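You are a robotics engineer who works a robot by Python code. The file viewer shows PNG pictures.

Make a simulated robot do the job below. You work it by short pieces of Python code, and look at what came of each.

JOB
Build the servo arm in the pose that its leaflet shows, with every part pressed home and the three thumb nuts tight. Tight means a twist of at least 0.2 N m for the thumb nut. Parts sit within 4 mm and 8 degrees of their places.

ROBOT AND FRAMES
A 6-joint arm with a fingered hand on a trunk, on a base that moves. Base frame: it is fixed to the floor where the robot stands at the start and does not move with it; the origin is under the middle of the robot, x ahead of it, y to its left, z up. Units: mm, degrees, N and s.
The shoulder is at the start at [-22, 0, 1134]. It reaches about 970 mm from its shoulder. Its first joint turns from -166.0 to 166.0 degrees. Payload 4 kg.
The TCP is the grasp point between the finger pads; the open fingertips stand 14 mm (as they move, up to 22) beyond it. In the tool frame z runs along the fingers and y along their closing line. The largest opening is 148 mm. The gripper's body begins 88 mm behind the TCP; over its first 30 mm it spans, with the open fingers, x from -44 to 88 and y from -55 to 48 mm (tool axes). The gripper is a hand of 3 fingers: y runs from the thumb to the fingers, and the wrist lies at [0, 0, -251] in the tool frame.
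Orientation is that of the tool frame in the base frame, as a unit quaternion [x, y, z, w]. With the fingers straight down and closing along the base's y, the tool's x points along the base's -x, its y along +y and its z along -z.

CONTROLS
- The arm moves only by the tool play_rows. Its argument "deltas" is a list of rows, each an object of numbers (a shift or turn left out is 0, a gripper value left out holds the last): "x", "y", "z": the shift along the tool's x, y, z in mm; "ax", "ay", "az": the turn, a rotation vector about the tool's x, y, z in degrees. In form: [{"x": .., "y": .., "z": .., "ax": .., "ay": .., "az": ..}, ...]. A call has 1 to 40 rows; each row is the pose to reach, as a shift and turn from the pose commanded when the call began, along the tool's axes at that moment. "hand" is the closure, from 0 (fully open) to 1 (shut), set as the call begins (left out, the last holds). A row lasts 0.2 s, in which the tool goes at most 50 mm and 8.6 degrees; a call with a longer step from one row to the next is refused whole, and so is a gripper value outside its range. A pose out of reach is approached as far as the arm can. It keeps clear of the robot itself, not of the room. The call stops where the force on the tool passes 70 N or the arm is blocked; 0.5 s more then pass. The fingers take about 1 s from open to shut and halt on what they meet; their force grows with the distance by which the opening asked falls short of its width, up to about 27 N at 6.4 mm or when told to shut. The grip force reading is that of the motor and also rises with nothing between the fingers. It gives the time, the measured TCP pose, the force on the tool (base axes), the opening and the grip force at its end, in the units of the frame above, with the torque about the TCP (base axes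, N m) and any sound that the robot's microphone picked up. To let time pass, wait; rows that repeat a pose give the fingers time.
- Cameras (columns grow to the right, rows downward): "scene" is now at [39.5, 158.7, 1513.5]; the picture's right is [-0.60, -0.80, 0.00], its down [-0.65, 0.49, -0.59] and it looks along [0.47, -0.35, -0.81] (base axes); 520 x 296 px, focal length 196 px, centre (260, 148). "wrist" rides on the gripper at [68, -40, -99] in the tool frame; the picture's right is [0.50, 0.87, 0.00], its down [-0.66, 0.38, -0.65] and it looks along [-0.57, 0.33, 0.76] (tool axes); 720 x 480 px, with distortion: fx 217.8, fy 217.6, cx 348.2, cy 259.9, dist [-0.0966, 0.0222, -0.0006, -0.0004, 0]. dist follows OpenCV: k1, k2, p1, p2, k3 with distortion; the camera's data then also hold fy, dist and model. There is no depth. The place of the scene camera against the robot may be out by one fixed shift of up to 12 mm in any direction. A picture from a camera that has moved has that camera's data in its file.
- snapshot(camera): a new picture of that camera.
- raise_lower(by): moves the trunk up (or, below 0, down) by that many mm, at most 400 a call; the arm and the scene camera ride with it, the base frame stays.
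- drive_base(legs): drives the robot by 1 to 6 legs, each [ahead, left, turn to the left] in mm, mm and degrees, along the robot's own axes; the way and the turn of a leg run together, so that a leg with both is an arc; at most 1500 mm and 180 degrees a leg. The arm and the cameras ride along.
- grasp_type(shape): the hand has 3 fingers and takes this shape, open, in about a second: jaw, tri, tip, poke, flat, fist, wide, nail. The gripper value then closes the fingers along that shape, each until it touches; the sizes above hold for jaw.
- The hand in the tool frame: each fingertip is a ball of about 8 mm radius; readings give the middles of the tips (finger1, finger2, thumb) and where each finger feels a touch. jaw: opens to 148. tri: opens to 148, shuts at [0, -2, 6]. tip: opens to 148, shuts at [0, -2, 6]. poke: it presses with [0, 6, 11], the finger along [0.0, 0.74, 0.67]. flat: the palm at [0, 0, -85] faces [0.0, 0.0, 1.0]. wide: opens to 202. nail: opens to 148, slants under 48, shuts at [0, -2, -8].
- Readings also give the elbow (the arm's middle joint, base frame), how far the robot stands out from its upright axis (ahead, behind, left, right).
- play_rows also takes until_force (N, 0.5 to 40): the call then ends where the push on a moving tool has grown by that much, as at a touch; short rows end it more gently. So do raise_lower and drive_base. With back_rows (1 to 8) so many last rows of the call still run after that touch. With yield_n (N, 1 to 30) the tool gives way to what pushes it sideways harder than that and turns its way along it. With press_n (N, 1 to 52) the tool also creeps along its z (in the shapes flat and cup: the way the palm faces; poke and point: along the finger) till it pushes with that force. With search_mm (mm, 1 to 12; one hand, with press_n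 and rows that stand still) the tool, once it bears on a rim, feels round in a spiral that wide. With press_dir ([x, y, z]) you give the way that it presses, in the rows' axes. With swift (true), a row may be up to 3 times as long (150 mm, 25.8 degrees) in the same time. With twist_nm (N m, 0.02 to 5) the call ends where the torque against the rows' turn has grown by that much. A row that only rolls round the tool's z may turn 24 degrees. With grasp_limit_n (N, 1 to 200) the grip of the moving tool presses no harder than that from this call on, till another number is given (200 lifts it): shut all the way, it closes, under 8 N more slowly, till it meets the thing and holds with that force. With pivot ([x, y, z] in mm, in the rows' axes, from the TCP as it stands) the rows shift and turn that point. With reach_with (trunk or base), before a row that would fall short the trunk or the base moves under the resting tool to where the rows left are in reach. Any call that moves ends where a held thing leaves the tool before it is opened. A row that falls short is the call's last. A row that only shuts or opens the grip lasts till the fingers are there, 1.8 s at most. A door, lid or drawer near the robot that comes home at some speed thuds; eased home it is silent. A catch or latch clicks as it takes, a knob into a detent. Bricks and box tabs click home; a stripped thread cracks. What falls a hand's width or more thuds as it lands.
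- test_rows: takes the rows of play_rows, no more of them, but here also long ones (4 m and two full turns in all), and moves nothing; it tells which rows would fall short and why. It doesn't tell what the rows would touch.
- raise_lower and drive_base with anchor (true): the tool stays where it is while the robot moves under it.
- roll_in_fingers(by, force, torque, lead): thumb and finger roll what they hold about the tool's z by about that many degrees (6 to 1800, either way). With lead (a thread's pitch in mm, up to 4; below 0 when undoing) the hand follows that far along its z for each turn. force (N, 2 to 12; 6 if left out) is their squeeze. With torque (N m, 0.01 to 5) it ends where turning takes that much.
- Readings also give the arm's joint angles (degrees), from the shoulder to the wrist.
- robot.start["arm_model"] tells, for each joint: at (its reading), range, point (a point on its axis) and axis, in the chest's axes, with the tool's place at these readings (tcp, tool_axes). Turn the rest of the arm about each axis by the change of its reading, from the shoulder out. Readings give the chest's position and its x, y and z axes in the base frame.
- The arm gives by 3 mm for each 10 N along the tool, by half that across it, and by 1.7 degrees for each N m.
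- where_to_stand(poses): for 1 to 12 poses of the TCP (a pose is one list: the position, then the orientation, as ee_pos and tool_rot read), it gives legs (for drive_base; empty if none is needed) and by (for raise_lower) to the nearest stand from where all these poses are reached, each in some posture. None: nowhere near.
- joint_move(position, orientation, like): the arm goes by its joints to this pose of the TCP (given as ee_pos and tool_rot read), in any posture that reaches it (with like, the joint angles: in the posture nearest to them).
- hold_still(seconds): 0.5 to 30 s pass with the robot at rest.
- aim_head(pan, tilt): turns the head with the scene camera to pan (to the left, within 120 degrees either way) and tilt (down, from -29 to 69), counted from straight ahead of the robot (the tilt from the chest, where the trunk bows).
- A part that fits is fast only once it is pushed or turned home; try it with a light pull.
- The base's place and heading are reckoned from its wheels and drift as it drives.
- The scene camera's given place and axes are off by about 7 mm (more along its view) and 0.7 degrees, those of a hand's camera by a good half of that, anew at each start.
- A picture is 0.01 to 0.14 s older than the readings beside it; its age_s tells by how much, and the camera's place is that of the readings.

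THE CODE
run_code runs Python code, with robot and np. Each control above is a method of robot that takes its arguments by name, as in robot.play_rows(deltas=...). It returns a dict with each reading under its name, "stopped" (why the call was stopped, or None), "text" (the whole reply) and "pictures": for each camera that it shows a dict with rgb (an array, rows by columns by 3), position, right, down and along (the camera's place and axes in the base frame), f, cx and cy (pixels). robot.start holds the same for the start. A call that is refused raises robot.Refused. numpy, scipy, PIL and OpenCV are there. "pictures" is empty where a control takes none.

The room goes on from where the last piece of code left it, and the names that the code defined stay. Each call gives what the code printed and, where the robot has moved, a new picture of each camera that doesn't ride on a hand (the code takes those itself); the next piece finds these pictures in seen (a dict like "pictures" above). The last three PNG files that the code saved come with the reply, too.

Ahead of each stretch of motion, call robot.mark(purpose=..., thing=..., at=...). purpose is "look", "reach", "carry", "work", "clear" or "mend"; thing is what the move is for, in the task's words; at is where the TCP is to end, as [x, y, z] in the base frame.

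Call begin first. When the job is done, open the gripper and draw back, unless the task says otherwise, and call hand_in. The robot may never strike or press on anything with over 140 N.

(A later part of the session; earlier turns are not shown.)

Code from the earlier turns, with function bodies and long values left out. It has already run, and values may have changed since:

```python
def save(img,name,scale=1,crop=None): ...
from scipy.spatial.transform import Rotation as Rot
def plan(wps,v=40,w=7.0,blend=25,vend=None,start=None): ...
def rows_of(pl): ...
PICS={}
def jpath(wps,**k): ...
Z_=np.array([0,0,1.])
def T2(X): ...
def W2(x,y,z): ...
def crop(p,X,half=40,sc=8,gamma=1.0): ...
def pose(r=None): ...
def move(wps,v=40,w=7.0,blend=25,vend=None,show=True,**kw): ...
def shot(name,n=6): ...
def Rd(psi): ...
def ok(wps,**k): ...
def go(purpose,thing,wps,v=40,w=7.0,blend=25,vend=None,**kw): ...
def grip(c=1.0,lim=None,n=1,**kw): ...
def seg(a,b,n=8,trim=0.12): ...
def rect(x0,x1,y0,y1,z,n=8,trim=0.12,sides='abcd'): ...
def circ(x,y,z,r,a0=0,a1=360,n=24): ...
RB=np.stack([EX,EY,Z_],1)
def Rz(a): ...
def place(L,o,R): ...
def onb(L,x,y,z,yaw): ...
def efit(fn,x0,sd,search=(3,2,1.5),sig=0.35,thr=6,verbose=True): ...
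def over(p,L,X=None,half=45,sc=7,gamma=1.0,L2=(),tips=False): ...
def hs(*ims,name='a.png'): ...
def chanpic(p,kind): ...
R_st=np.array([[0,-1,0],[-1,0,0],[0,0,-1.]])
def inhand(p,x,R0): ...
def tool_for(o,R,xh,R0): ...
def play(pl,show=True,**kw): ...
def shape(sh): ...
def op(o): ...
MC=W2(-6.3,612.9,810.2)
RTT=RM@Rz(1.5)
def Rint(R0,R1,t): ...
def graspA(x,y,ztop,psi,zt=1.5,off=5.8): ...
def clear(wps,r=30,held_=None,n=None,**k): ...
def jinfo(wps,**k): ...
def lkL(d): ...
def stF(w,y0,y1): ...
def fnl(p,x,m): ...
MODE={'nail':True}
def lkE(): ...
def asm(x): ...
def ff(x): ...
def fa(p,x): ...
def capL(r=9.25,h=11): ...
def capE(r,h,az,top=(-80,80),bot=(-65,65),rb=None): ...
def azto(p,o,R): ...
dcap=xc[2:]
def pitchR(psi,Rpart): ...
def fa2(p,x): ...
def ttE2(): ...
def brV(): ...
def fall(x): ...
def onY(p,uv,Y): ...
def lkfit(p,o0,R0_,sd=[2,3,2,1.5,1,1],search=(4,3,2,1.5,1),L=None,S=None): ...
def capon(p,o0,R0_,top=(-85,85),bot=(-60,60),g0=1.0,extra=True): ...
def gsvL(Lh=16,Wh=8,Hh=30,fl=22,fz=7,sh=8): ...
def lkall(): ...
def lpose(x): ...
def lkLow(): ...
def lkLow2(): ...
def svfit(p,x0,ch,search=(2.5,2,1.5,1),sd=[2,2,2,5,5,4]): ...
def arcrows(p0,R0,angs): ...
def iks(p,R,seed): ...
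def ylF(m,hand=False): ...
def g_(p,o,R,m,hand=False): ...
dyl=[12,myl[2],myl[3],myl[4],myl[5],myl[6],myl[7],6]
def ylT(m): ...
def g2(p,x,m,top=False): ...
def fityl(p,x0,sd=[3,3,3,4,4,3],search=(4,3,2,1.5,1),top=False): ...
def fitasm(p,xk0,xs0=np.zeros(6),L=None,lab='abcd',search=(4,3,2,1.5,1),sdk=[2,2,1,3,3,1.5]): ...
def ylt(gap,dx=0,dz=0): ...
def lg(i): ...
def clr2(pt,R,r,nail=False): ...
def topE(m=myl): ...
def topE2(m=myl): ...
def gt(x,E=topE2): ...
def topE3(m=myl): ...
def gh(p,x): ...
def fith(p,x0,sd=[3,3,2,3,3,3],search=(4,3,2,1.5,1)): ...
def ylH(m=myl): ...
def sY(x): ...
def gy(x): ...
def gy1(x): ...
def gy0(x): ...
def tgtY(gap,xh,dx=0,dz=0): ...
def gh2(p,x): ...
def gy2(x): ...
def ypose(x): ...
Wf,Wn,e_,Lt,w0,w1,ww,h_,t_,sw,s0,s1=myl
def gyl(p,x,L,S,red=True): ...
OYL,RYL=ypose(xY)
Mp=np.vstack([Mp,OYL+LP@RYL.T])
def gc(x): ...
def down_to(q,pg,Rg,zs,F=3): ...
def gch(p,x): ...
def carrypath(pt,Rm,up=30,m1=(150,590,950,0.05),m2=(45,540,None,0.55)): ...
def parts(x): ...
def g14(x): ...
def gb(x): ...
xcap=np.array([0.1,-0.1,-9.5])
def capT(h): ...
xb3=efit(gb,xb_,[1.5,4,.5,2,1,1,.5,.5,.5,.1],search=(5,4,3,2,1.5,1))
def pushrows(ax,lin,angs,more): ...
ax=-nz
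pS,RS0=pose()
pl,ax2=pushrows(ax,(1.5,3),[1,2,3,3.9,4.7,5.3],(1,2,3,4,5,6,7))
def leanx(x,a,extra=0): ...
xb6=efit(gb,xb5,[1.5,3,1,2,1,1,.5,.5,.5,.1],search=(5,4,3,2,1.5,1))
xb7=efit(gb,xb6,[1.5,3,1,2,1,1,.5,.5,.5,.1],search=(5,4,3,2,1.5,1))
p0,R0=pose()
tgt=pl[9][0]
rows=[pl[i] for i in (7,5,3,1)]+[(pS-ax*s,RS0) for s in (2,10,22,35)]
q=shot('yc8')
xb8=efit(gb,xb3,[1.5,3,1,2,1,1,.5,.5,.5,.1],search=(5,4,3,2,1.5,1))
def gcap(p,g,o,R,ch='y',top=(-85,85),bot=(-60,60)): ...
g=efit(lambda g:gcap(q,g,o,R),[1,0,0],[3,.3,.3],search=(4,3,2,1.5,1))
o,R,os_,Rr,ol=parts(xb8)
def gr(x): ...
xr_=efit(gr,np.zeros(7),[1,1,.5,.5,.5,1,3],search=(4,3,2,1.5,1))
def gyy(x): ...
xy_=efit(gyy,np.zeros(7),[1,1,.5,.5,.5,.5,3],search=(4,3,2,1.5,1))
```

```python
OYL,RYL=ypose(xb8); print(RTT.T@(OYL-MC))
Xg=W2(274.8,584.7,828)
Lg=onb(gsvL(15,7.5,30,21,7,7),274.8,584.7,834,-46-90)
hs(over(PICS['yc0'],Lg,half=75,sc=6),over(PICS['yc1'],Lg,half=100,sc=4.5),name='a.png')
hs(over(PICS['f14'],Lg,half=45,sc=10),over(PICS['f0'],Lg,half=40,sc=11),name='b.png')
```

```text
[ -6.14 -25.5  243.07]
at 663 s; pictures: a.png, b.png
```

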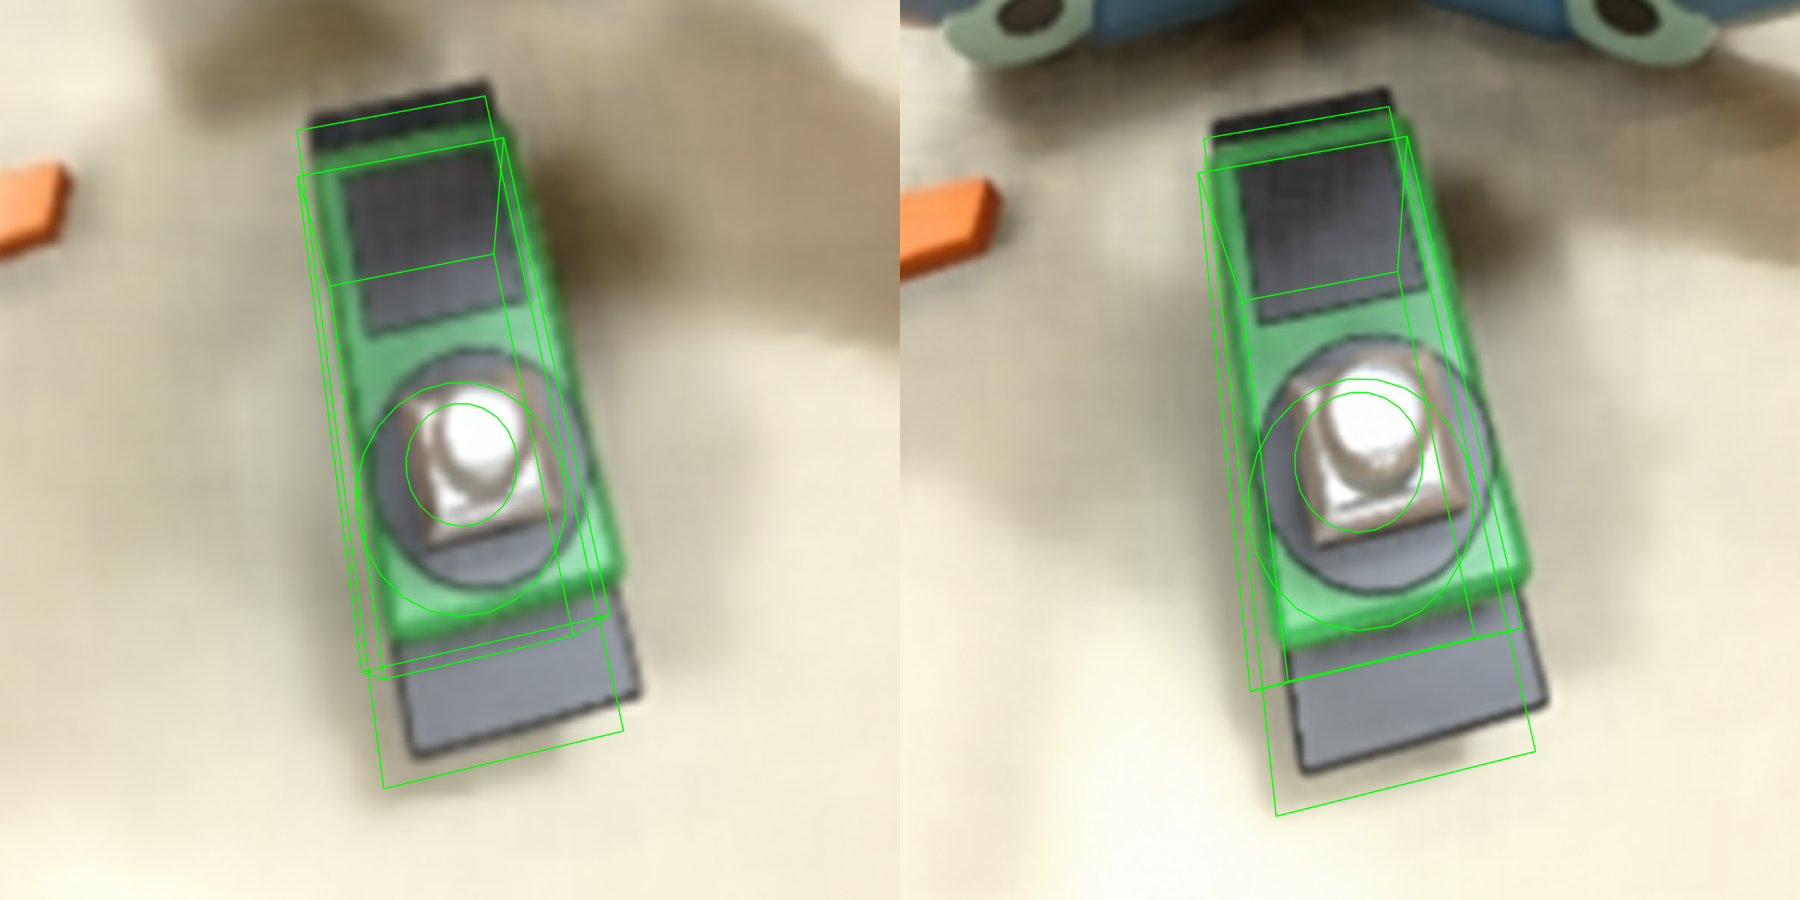

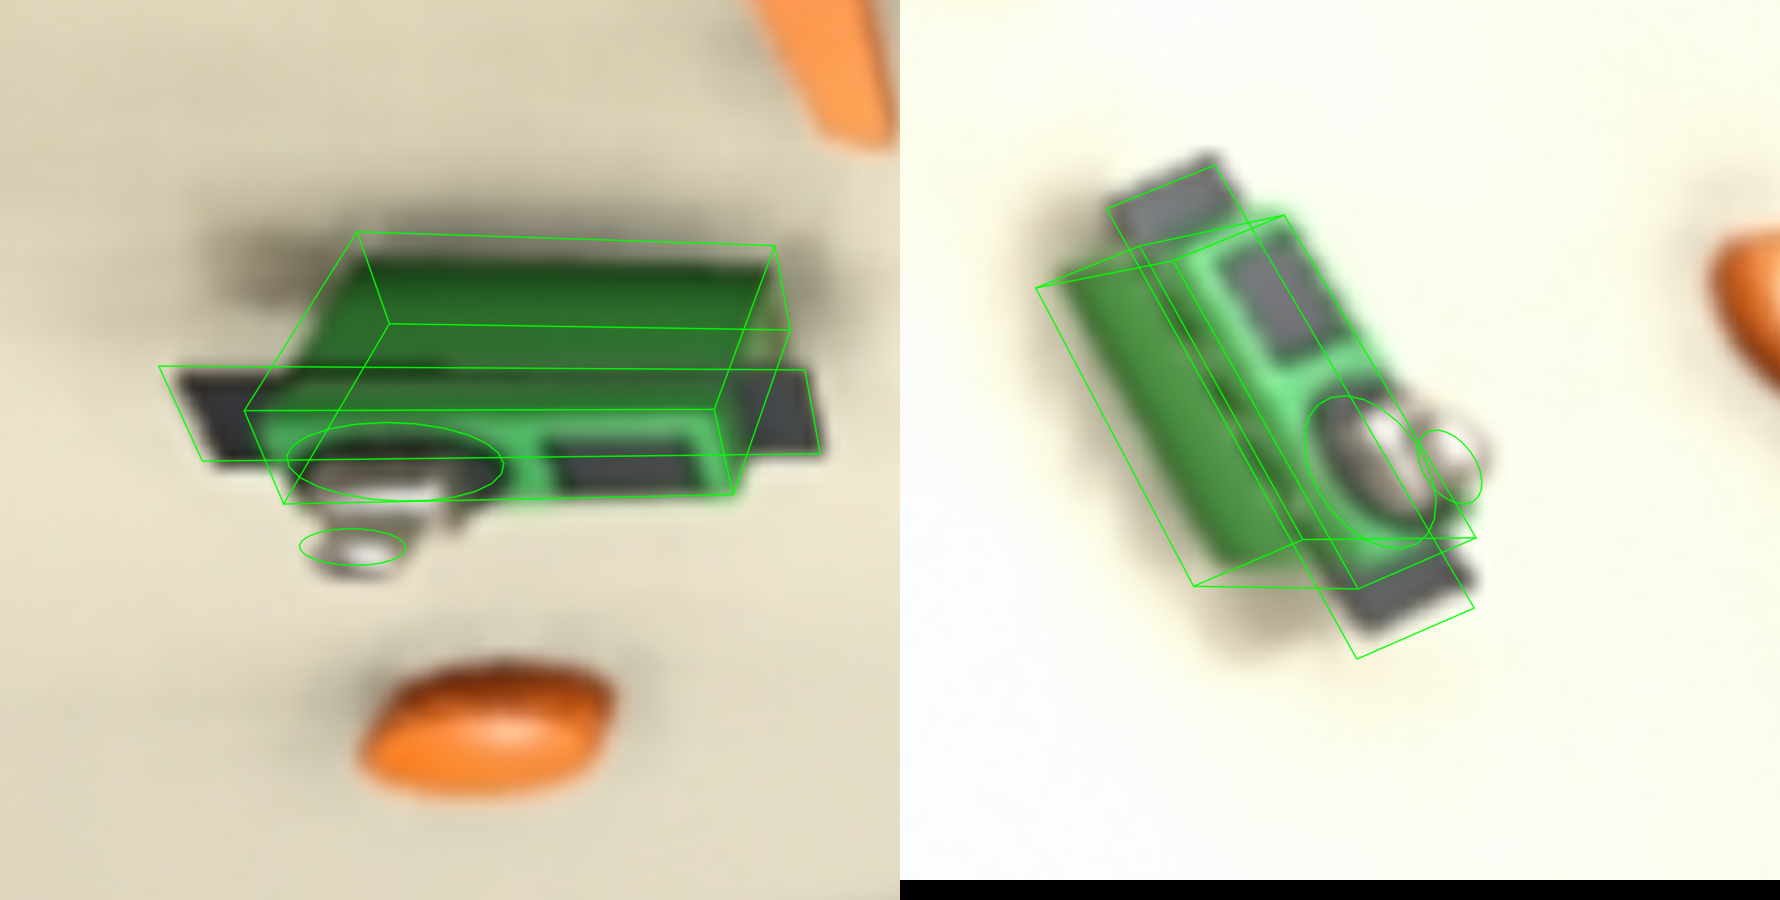

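```python
P4=[PICS[k] for k in('yc0','yc1','f14','f0')]
def gfit(x):
    X,Y,Zt,yaw,W,Lh,H,lw,l0,l1,sh,fl,fz,rb=x[:14]
    out=[]
    for i,p in enumerate(P4):
        d=np.zeros(3) if i==0 else x[14+3*(i-1):17+3*(i-1)]
        o=W2(X,Y,Zt)+d;R=RB@Rz(yaw)
        if i<2:
            out+=[(chanpic(p,'g'),place(rect(-lw,lw,l0,l1,.3,6,.15)+rect(-W,W,-Lh,Lh,-.4,8,.15)+[circ(0,sh,1.0,rb,-140,-40,8),circ(0,sh,.6,rb,40,140,8)],o,R)),(p,place([seg((-5,fl,-fz),(5,fl,-fz),6,0),seg((-5,-fl,-fz),(5,-fl,-fz),6,0)],o,R))]
        else:
            out+=[(chanpic(p,'g'),place(rect(-lw,lw,l0,l1,.3,4,.2,'acb')+[seg((W,-11,-H),(W,11,-H),10,0),seg((-W,-12,-.4),(-W,-2,-.4),5,0)],o,R)),(p,place([seg((-4,fl,-fz-1),(4,fl,-fz-1),4,0),seg((-4,-fl,-fz-1),(4,-fl,-fz-1),4,0)],o,R))]
    return out
print([ (RB@Rz(-134)).T@(p['position']-Xg) for p in P4])
xg=efit(gfit,[274.5,587,834,-134,7.3,15,27,5.7,-13.6,-0.7,7,21.5,7,6.7]+[0]*9,[2,2,3,2,.5,.7,3,.5,.7,.7,.7,1,1,.4]+[.4]*3+[1]*6,search=(4,3,2,1.5,1))
G=gfit(xg)
hs(over(P4[0],G[0][1]+G[1][1],half=75,sc=4),over(P4[2],G[4][1]+G[5][1],half=45,sc=7),over(P4[3],G[6][1]+G[7][1],half=40,sc=8))
```

```text
[array([  3.  ,  17.41, 100.14]), array([ 1.48, 14.71, 71.73]), array([285.4 , -98.5 , 288.11]), array([187.1 , -46.91, 307.29])]
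fit [ 275.    586.25  835.8  -134.36    7.38   14.81   28.06    5.43  -12.91   -2.12    6.79   20.85    8.07    6.78    0.25    0.47   -0.33   -0.42   -0.13    0.09    0.48
   -0.29   -0.18] +- [0.05 0.07 0.38 0.11 0.04 0.06 0.26 0.03 0.07 0.04 0.04 0.09 0.14 0.03 0.03 0.03 0.16 0.25 0.74 0.6  0.23 0.52 0.75] n 237 / 238 rms px 0.14
at 663 s; pictures: a.png
```

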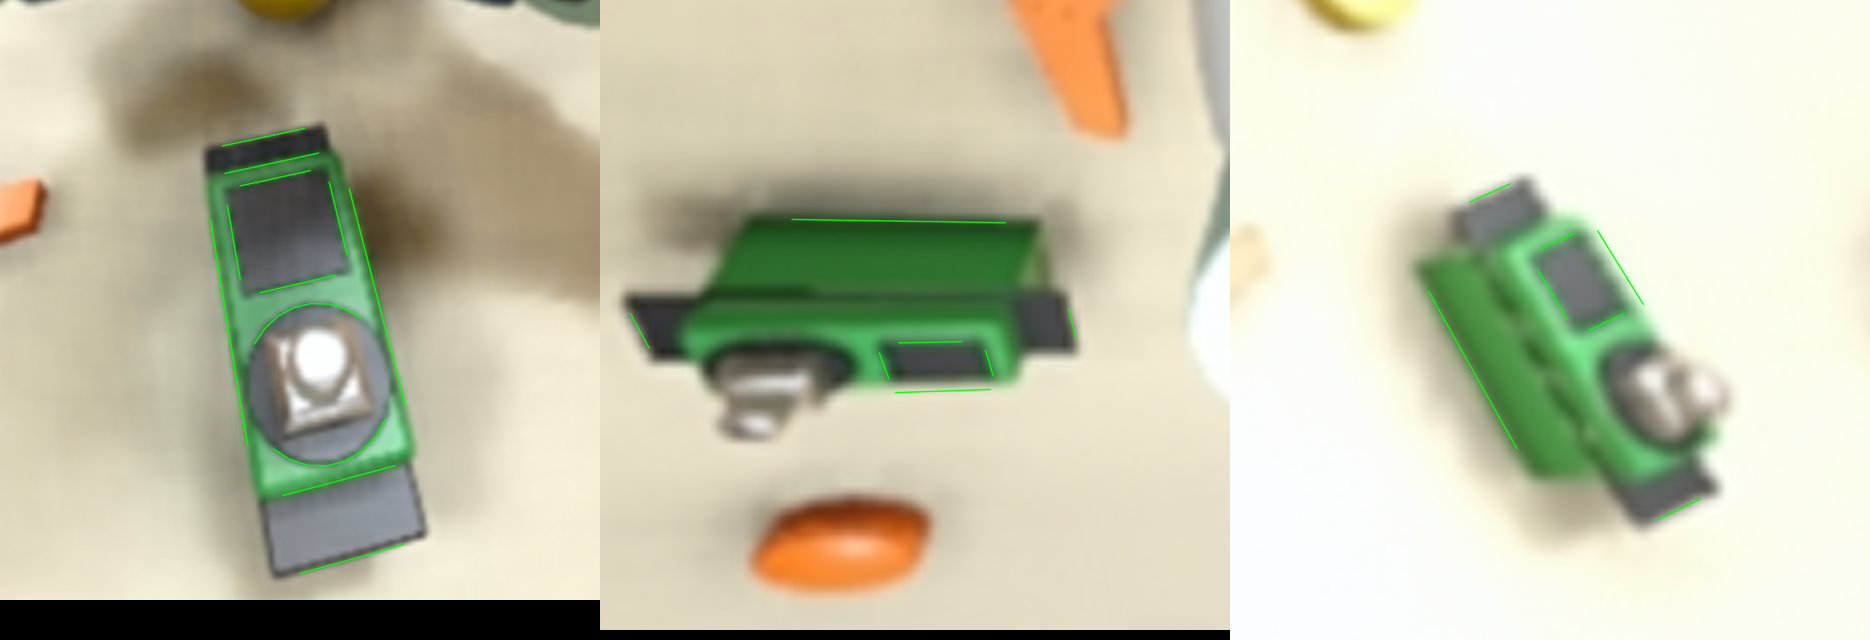

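```python
print(list(PICS.keys())[-45:])
print(T2(R_st.T), R_st)
for k in PICS:
    if k.startswith('ys') or k.startswith('rs'): print(k,T2(PICS[k]['tcp']).round(1))
cands=[(k,v) for k,v in globals().items() if isinstance(v,np.ndarray) and v.shape==(6,) and not k.startswith('_')]
for k,v in cands[-45:]: print(k,v.round(1))
```

```text
['rc3', 'rc4', 'rc5', 'rc6', 'rc7', 'rc8', 'rc9', 'rc10', 'rc11', 'ye0', 'ye1', 'ye2', 'ye3', 'ye4', 'ye5', 'ye6', 'ye7', 'yl0', 'yl1', 'yl2', 'yl3', 'f0', 'f1', 'f2', 'f3', 'f4', 'f5', 'f6', 'f7', 'f8', 'f9', 'f10', 'f11', 'f12', 'f13', 'f14', 'yc0', 'yc1', 'yc2', 'yc3', 'yc4', 'yc5', 'yc6', 'yc7', 'yc8']
[[ 0.99  0.13  0.  ]
 [ 0.13 -0.99  0.  ]
 [ 0.    0.   -1.  ]] [[ 0. -1.  0.]
 [-1.  0.  0.]
 [ 0.  0. -1.]]
xb2 [-124.6  545.4  808.5   88.1    0.3   -0.4]
XH4 [-11.9   7.4  -0.1  -0.9  -2.5  -1.3]
xs [ 1.6 -3.6 -0.1  0.7  0.2 -1. ]
XH5 [-12.2   6.5   0.1  -2.   -1.6   0.2]
XHu [-12.2   6.5   0.1  -1.6  -1.9   0.2]
XH6 [-12.6   7.2   0.3  -1.6  -2.3  -0.1]
XH7 [-13.7   8.9   0.4  -0.   -2.    0.8]
XH8 [-11.2   6.9  -0.8  -1.9  -3.1   0.3]
XH9 [-10.1   5.9  -0.7  -1.9  -3.6   0.1]
XH10 [-13.4   9.7  -0.2  -1.4  -1.5   1. ]
xbr [ 0.6  0.7  0.3  3.4  0.2 -0.7]
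X1 [ 0.3 -5.1  1.6 -0.2  0.5 -2.7]
X2 [ 1.6 -5.1  1.2  0.2  0.4 -2.5]
XHs [ 1.4 -5.8 -1.3 -6.3 -1.  -0.7]
X3 [ 0.9 -6.8  1.1 -4.7  3.1 -1.5]
X4 [ 0.8 -6.8  1.2 -5.   2.7 -0.9]
Xu [ 1.6 -7.8 -1.  -8.  -0.9 -1. ]
X5 [ 0.5 -6.6 -0.1 -7.9 -0.7 -1. ]
xs6 [-0.   0.4  0.7  0.   0.1 -0.1]
XL1 [ 5.5  1.1 -9.3 -0.8  1.7 -1.5]
XL2 [  4.8   0.4 -10.3  -0.7   1.8  -1.7]
XL3 [ 2.1  1.6 -7.2 -1.1  0.2 -0.2]
Xref [ 3.2  2.4 -6.3  0.   0.  -0.1]
XL4 [ 1.2  1.  -4.5  2.7 -5.9  1.6]
XL5 [ 0.3  1.3 -3.7  2.4 -5.6  1. ]
XL6 [ 0.3  1.2 -3.4  1.5 -6.4  0.9]
XL7 [ 0.8  0.3 -5.2 -1.  -3.2  1. ]
XL8 [ 3.5 -1.1 -8.7  0.1  0.2 -0.4]
xk [-3.1  0.2 -0.7  2.4 -2.   0. ]
Yref [-2.3 -4.  -6.1  0.   0.  -0.2]
XY2 [-1.7 -0.8 -6.5  1.2 -1.1  3.4]
XY3 [-4.4 -0.1 -4.7  4.4 -8.4  6.4]
xh6 [ 2.1  1.8 -6.2 -0.  -0.2  0. ]
xh7 [ 1.   1.  -5.1  1.  -1.4 -0.3]
xh8 [ 1.1  0.8 -5.   1.1 -2.5  0. ]
xh9 [ 0.4  0.9 -4.   1.5 -2.1 -0.3]
xh10 [ 0.5  0.8 -3.6  3.2 -2.8 -1.3]
xs0 [ 1.3 -0.6  1.3 -0.6 -0.4 -1.1]
xs1 [ 1.1 -1.  -1.3 -0.3 -0.2 -0.5]
xh11 [ 0.4  1.  -3.4  2.2 -2.8 -1. ]
xs2 [ 1.5 -1.  -0.8 -0.2  0.2 -0.5]
xh12 [-0.   1.1 -3.6  1.8 -2.  -0.2]
xh13 [-0.2  1.  -3.1  0.7 -4.  -0.4]
xch [  1.3  -0.6 -10.3   0.1  -0.2   0. ]
xch2 [ 0.2 -0.2 -9.7  0.  -0.2 -0. ]
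at 663 s; pictures: none, as the robot has not moved
```

```python
Mp=np.vstack([Mp,OYL+np.vstack(capL(9,10.5))[::3]@RYL.T+RYL[:,2]*10.5])
psiG=xg[3]; RgG=Rd(psiG); pG=graspA(xg[0],xg[1],xg[2],psiG,zt=1.8,off=4.3)
print(T2(pG), R_st@np.eye(3), RgG.T@RB@Rz(xg[3]))
p0,R0=pose()
wps=[(W2(30,525,1030),Rint(R0,RgG,0.25)),(W2(150,560,965),Rint(R0,RgG,0.8)),(pG+W2(-15,-3,62),RgG),(pG+[0,0,34],RgG)]
MODE['nail']=False
jinfo(wps,blend=30); print(clear(wps,r=60,blend=30), ok(wps,blend=30))
```

```text
[278.01 589.33 837.6 ] [[ 0. -1.  0.]
 [-1.  0.  0.]
 [ 0.  0. -1.]] [[ 0. -1.  0.]
 [-1. -0.  0.]
 [ 0.  0. -1.]]
rows 24 minJ5 24.0 steps [ 7.  3.  1. 11.  6. 12.] J6 47.0 99.0 end [ -2.  26. 123.  -1.  24.  47.   0.]
[ 21.  21.  22.  28.  36.  44.  52.  48.  42.  37.  30.  25.  18.  15.  24.  35.  49.  56.  77.  95. 123. 148. 161. 162.] True
at 663 s; pictures: scene
```

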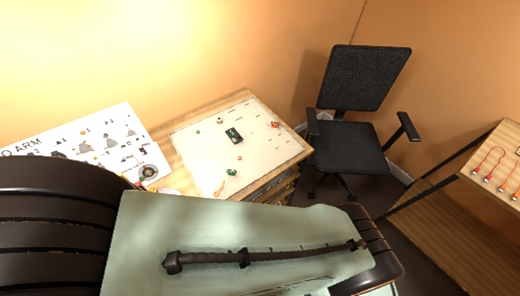

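```python
wps=[(W2(35,520,1030),Rint(R0,RgG,0.25)),(W2(175,550,965),Rint(R0,RgG,0.8)),(pG+W2(-12,-3,62),RgG),(pG+[0,0,34],RgG)]
jinfo(wps,blend=30); print(clear(wps,r=40,blend=30))
assert ok(wps,blend=30)
robot.mark(purpose='reach',thing='green servo',at=[float(v) for v in pG])
shape('tip')
r=move(wps,blend=30,hand=op(38),grasp_limit_n=18)
q=shot('gs0')
W_,Lh_,H_,lw,l0,l1,sh_,fl_,fz_,rb_=xg[4:14]
def gsT(): return rect(-lw,lw,l0,l1,.3,6,.15)+[seg((-W_,-13,-.4),(-W_,0,-.4),6,0),seg((-5,-Lh_,-.4),(5,-Lh_,-.4),5,0)]
def gg(x):
    o=W2(*x[:3]);R=RB@Rz(x[3]); return [(chanpic(q,'g'),place(rect(-lw,lw,l0,l1,.3,6,.15)+[seg((-W_,-13,-.4),(-W_,2,-.4),6,0),seg((W_,-12,-H_),(W_,10,-H_),8,0)],o,R))]
xg1=efit(gg,xg[:4],[2,2,.7,1],search=(3,2,1.5,1))
hs(over(q,gg(xg1)[0][1],half=55,sc=8),over(q,onb(gsvL(15,7.5,28,21,8,6.8),*xg1),half=55,sc=8))
```

```text
rows 24 minJ5 24.0 steps [ 7.  3.  1. 11.  5. 12.] J6 47.0 100.0 end [ -2.  26. 123.  -1.  24.  47.   0.]
[ 22.  22.  25.  31.  40.  50.  59.  59.  58.  55.  49.  45.  44.  51.  60.  71.  71.  80.  95. 109. 131. 152. 163. 166.]
tip [[70.0, 40.5, 5.8], [-69.3, 39.8, 6.5], [0.0, -80.2, 6.6]] 144.1 None
t 669.6 bench [277.91 587.93 871.36] off [-0.1  -1.4  -0.24] [-0.17 -0.09 -0.04] F [-0.14  1.09 -0.8 ] T [-0.    0.02  0.02] open 37.9 gf 0.0
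    fingertips: [[22.3, 14.8, 6.5], [-23.3, 13.2, 5.9], [0.0, -27.6, 6.3]]
    joint angles: [-2.3, 26.4, 0.0, 122.8, -0.9, 23.8, 47.3]
fit [ 275.2   585.32  834.74 -134.46] +- [0.26 0.1  0.54 0.49] n 38 / 38 rms px 0.23
at 670 s; pictures: scene, a.png
```

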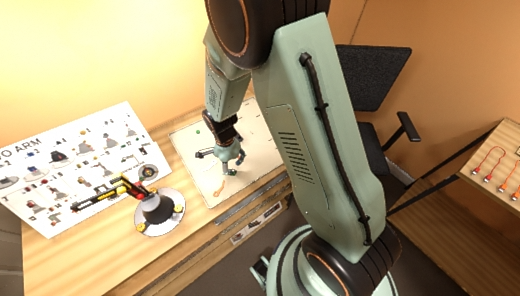

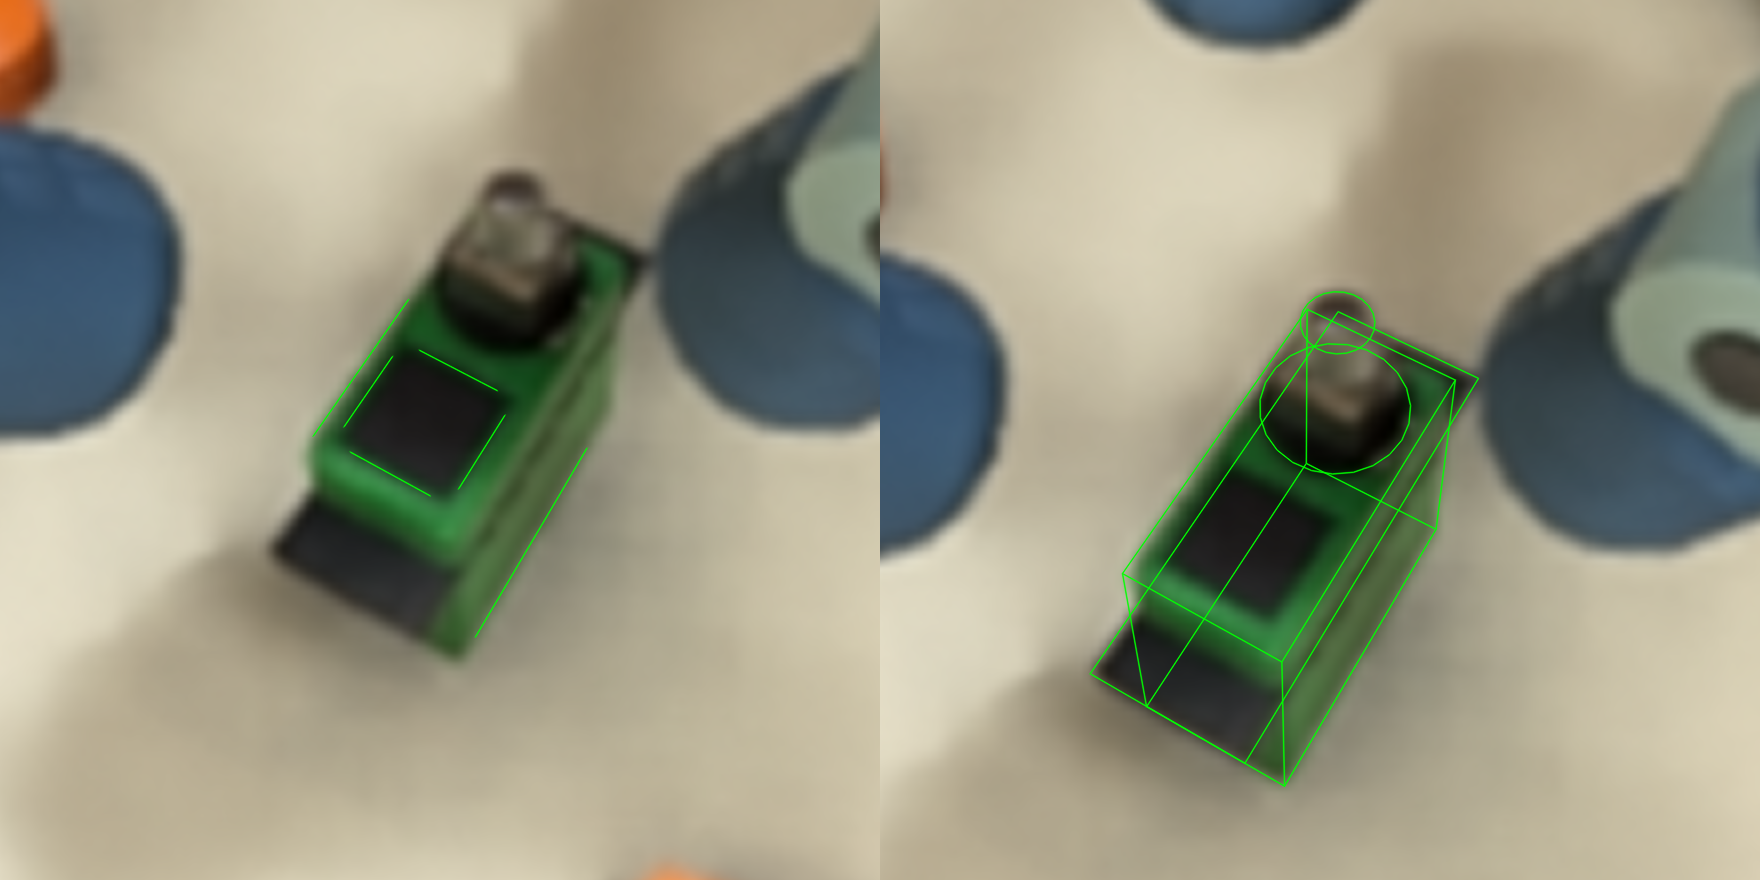

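```python
pG=graspA(xg1[0],xg1[1],835.1,xg1[3],zt=1.6,off=4.3); RgG=Rd(xg1[3])
r=down_to(q,pG,RgG,(866,860,854,848,843,839.5,pG[2]),F=3)
q=shot('gs1')
r=grip(1.0,lim=15,n=1)
q2=shot('gs2')
def ghs(p,x,side=True):
    o,R=inhand(p,x,R_st); L=rect(-lw,lw,l0,l1,.3,6,.15,'abd')+[seg((-4,l1,.3),(4,l1,.3),5,0)]
    return [(chanpic(p,'g'),place(L+[seg((-W_,-13,-.4),(-W_,-9,-.4),3,0),seg((W_,-13,-H_),(W_,-3,-H_),6,0)],o,R)),(p,place([seg((-5,-fl_,-fz_-1),(5,-fl_,-fz_-1),6,0)],o,R))]
xG1=efit(lambda x:ghs(q,x),[0,-4.3,1.6,0,0,0],[2,2,1,.5,.5,2],search=(3,2,1.5,1))
xG2=efit(lambda x:ghs(q2,x),xG1,[2,2,.7,4,4,4],search=(4,3,2,1.5,1))
hs(over(q,sum([l for _,l in ghs(q,xG1)],[]),half=55,sc=8),over(q2,sum([l for _,l in ghs(q2,xG2)],[]),half=55,sc=8))
```

```text
t 671.5 bench [278.11 589.97 837.37] off [-0.12  0.21  0.77] [0.01 0.23 0.1 ] F [ 0.42 -0.15  0.  ] T [-0.02 -0.01  0.  ] open 37.9 gf 0.0
    fingertips: [[22.3, 14.8, 6.5], [-23.3, 13.2, 5.9], [0.0, -27.6, 6.3]]
    joint angles: [-2.0, 31.4, 0.0, 122.4, 0.0, 18.8, 46.2]
t 673.0 bench [278.13 589.44 837.31] off [-0.1  -0.32  0.71] [0.04 0.21 0.1 ] F [0.38 0.15 0.7 ] T [-0.    0.02  0.  ] open 19.3 gf 15.4
    mean force: [-0.11, -0.22, 0.1]
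    fingertips: [[6.6, 8.8, 2.3], [-6.7, 7.9, 2.4], [-0.6, -17.9, 6.1]]
    touch: [[5.1, 4.4, 5.4], [-4.6, 3.8, 4.5], [-0.1, -11.9, 4.9]]
    joint angles: [-2.0, 31.4, 0.0, 122.5, 0.0, 18.8, 46.2]
fit [-0.45 -4.28  3.22  0.15 -0.04 -0.39] +- [0.24 0.2  0.46 0.24 0.44 0.71] n 37 / 38 rms px 0.19
fit [-1.53 -4.01  2.18 -4.93 -0.08  0.67] +- [0.26 0.23 0.48 0.27 1.06 0.85] n 32 / 38 rms px 0.18
at 673 s; pictures: scene, a.png
```

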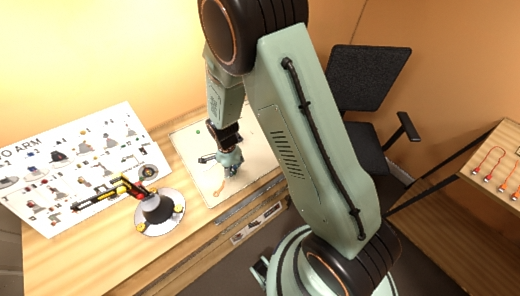

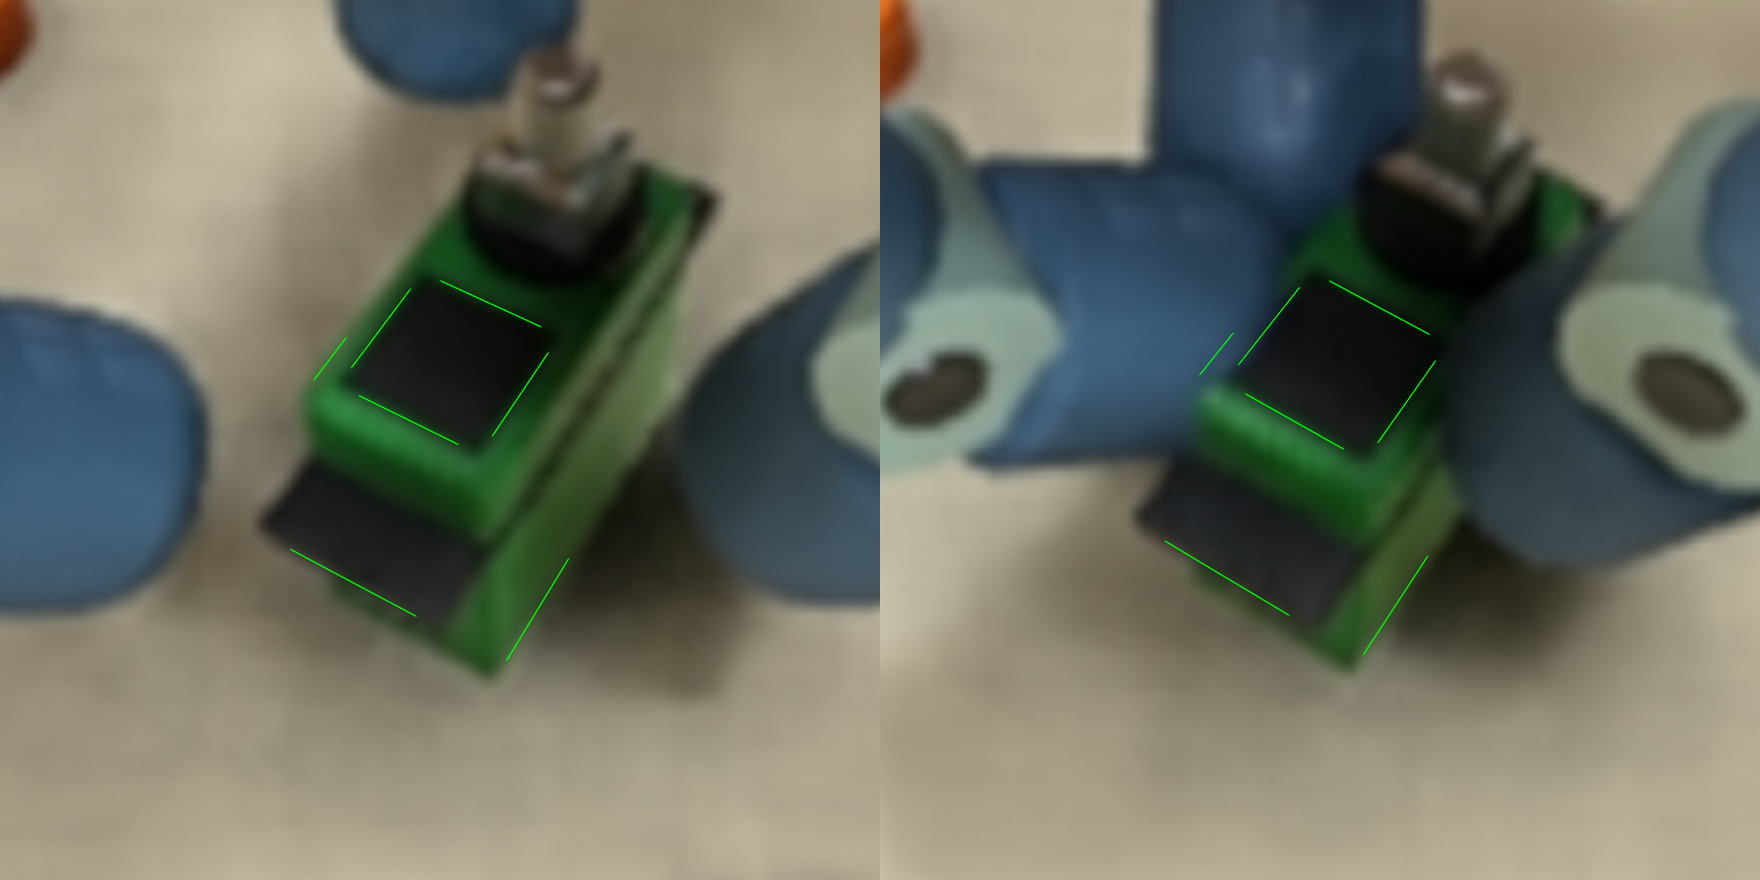

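```python
def gsT(gap,xh,o=None,R=None,dx=0,dy=0):
    o=OYL if o is None else o; R=RYL if R is None else R
    return tool_for(o+R@[dx,81.45+dy,10+gap],R,xh,R_st)
xGp=xG2.copy(); xGp[3]=-6
pt,Rt=gsT(36,xGp); print(T2(pt),T2(Rt.T))
p0,R0=pose()
SP=np.vstack([seg((x,-21,z),(x,21,z),5,0) for x in(-7.5,7.5) for z in(0,-16,-32)])
wps=[(p0+[0,0,45],R0),(W2(150,560,960),Rint(R0,Rt,0.05)),(W2(0,505,1020),Rint(R0,Rt,0.55)),(pt-Rt[:,2]*18+W2(10,0,0),Rint(R0,Rt,0.96)),(pt,Rt)]
kw=dict(blend=30,v=36,w=6)
jinfo(wps,**kw); print(jpath(wps,**kw)[:,2].max(),clear(wps,r=16,held_=(xGp,R_st,SP),**kw),ok(wps,**kw))
```

```text
[ -98.93  549.05 1045.64] [[ 0.99 -0.11  0.03]
 [ 0.05  0.13 -0.99]
 [ 0.1   0.99  0.14]]
rows 32 minJ5 12.0 steps [ 5.  4.  5. 32.  8. 26.] J6 -53.0 63.0 end [-72.  49. 115. 254. 101. -17.   0.]
would fall short: row 14, 15, 16, 17, 18, 19, 20, 21, 22, 23, 24, 25, 26, 27, 28, 29, 30, 31, 32 (row 14: joint 3 at its end (1 is at the shoulder); short by 9.0 mm and 4.0 degrees; another posture of the arm reaches the last pose; with reach_with the robot looks for a place from which the rows are in reach)
fingertips at the last pose, as now bent (base frame): [[559.0, 20.0, 1037.0], [562.0, 32.0, 1038.0], [561.0, 26.0, 1063.0]]
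156.99238071089266 [156. 163. 143. 119.  94.  70.  59.  58.  60.  64.  69.  71.  65.  60.  57.  55.  52.  46.  42.  38.  34.  31.  30.  29.  31.  33.  32.  31.  30.  25.  19.  14.] False
at 673 s; pictures: scene
```

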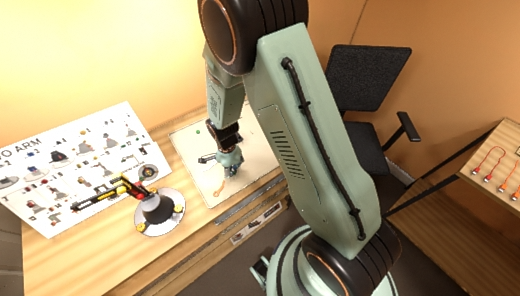

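```python
def RPR(s,psi,Rend,psi_end):
    """orientation with the fraction s of the final pitch and the roll psi"""
    D=Rend@Rd(psi_end).T; return Rint(np.eye(3),D,s)@Rd(psi)
ps0=xg1[3]
wps=[(p0+[0,0,45],Rd(ps0+8)),(W2(190,560,945),RPR(0.0,-80,Rt,90)),(W2(90,520,985),RPR(0.12,-25,Rt,90)),(W2(-10,500,1020),RPR(0.45,25,Rt,90)),(W2(-80,510,1040),RPR(0.85,72,Rt,90)),(pt,Rt)]
kw=dict(blend=30,v=40,w=7.5)
jinfo(wps,**kw); print(jpath(wps,**kw)[:,2].max(),clear(wps,r=16,held_=(xGp,R_st,SP),**kw),ok(wps,**kw))
```

```text
rows 36 minJ5 21.0 steps [5. 4. 3. 9. 6. 6.] J6 -17.0 44.0 end [ -72.   49.  115. -106.  101.  -17.    0.]
would fall short: row 28, 29, 30, 31, 32 (row 28: joint 6 at its end (1 is at the shoulder); short by 3.0 mm and 116.0 degrees; another posture of the arm reaches the last pose; with reach_with the robot looks for a place from which the rows are in reach)
fingertips at the last pose, as now bent (base frame): [[559.0, 20.0, 1037.0], [562.0, 32.0, 1038.0], [561.0, 26.0, 1063.0]]
133.11235727124392 [155. 165. 157. 150. 144. 136. 130. 126. 119. 109. 101.  94.  87.  76.  70.  69.  56.  42.  37.  38.  40.  46.  52.  46.  43.  42.  44.  46.  46.  48.  48.  43.  32.
  23.  18.  14.] False
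at 673 s; pictures: scene
```

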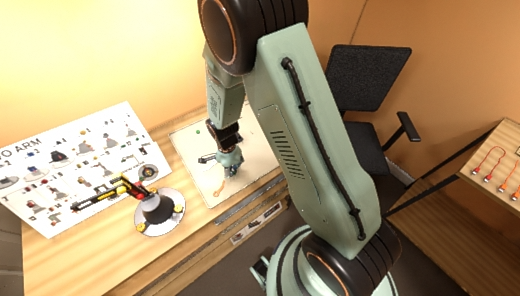

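```python
_rows_of0=rows_of
def rows_of(pl):
    rows=_rows_of0(pl); prev=np.zeros(3)
    for w in rows:
        v=np.array([w.get('ax',0),w.get('ay',0),w.get('az',0)]); n=np.linalg.norm(v)
        if n>1e-6:
            v2=v*(1-360/n)
            if np.linalg.norm(v2-prev)<np.linalg.norm(v-prev): v=v2
        w['ax'],w['ay'],w['az']=[float(a) for a in v]; prev=v
    return rows
print(ok(wps,**kw))
```

```text
True
at 673 s; pictures: scene
```

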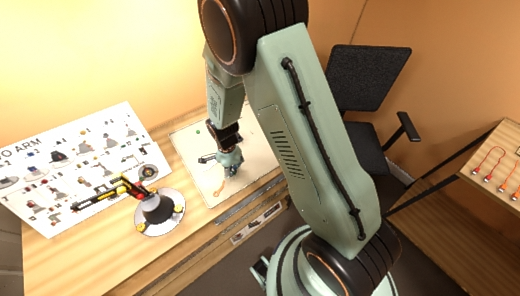

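```python
try:
    r=go('carry','green servo',wps,**kw)
except robot.Refused as e:
    print('refused',e); pl=plan(wps,**kw); r=play(pl[:18]); r=play(pl[18:])
q=shot('gs3')
xG3=efit(lambda x:ghs(q,x),xGp,[2,2,.7,4,4,4],search=(4,3,2,1.5,1))
save(q['rgb'],'b.png',2)
hs(over(q,sum([l for _,l in ghs(q,xG3)],[]),half=55,sc=8,gamma=.7),over(q,place(lkL(dyl)+stF(sw,s0,s1),OYL,RYL),half=110,sc=4.5,gamma=.7))
```

```text
t 680.7 bench [ -98.82  548.4  1046.05] off [ 0.11 -0.64  0.41] [-0.32  0.13 -0.17] F [-0.69 -0.09 -0.3 ] T [-0.01 -0.01 -0.02] open 18.7 gf 15.1
    fingertips: [[5.9, 8.1, 1.7], [-6.7, 7.9, 2.4], [-0.6, -17.9, 6.1]]
    touch: [[2.9, 3.3, 3.8], [-3.9, 3.8, 4.5], [-0.5, -12.2, 5.3]]
    joint angles: [-71.9, 48.9, 0.0, 114.9, -105.7, 100.8, -17.2]
fit [-1.12 -4.91  1.93 -3.75 -0.81  1.61] +- [0.24 0.21 0.5  0.26 0.95 0.82] n 29 / 38 rms px 0.12
at 681 s; pictures: scene, b.png, a.png
```

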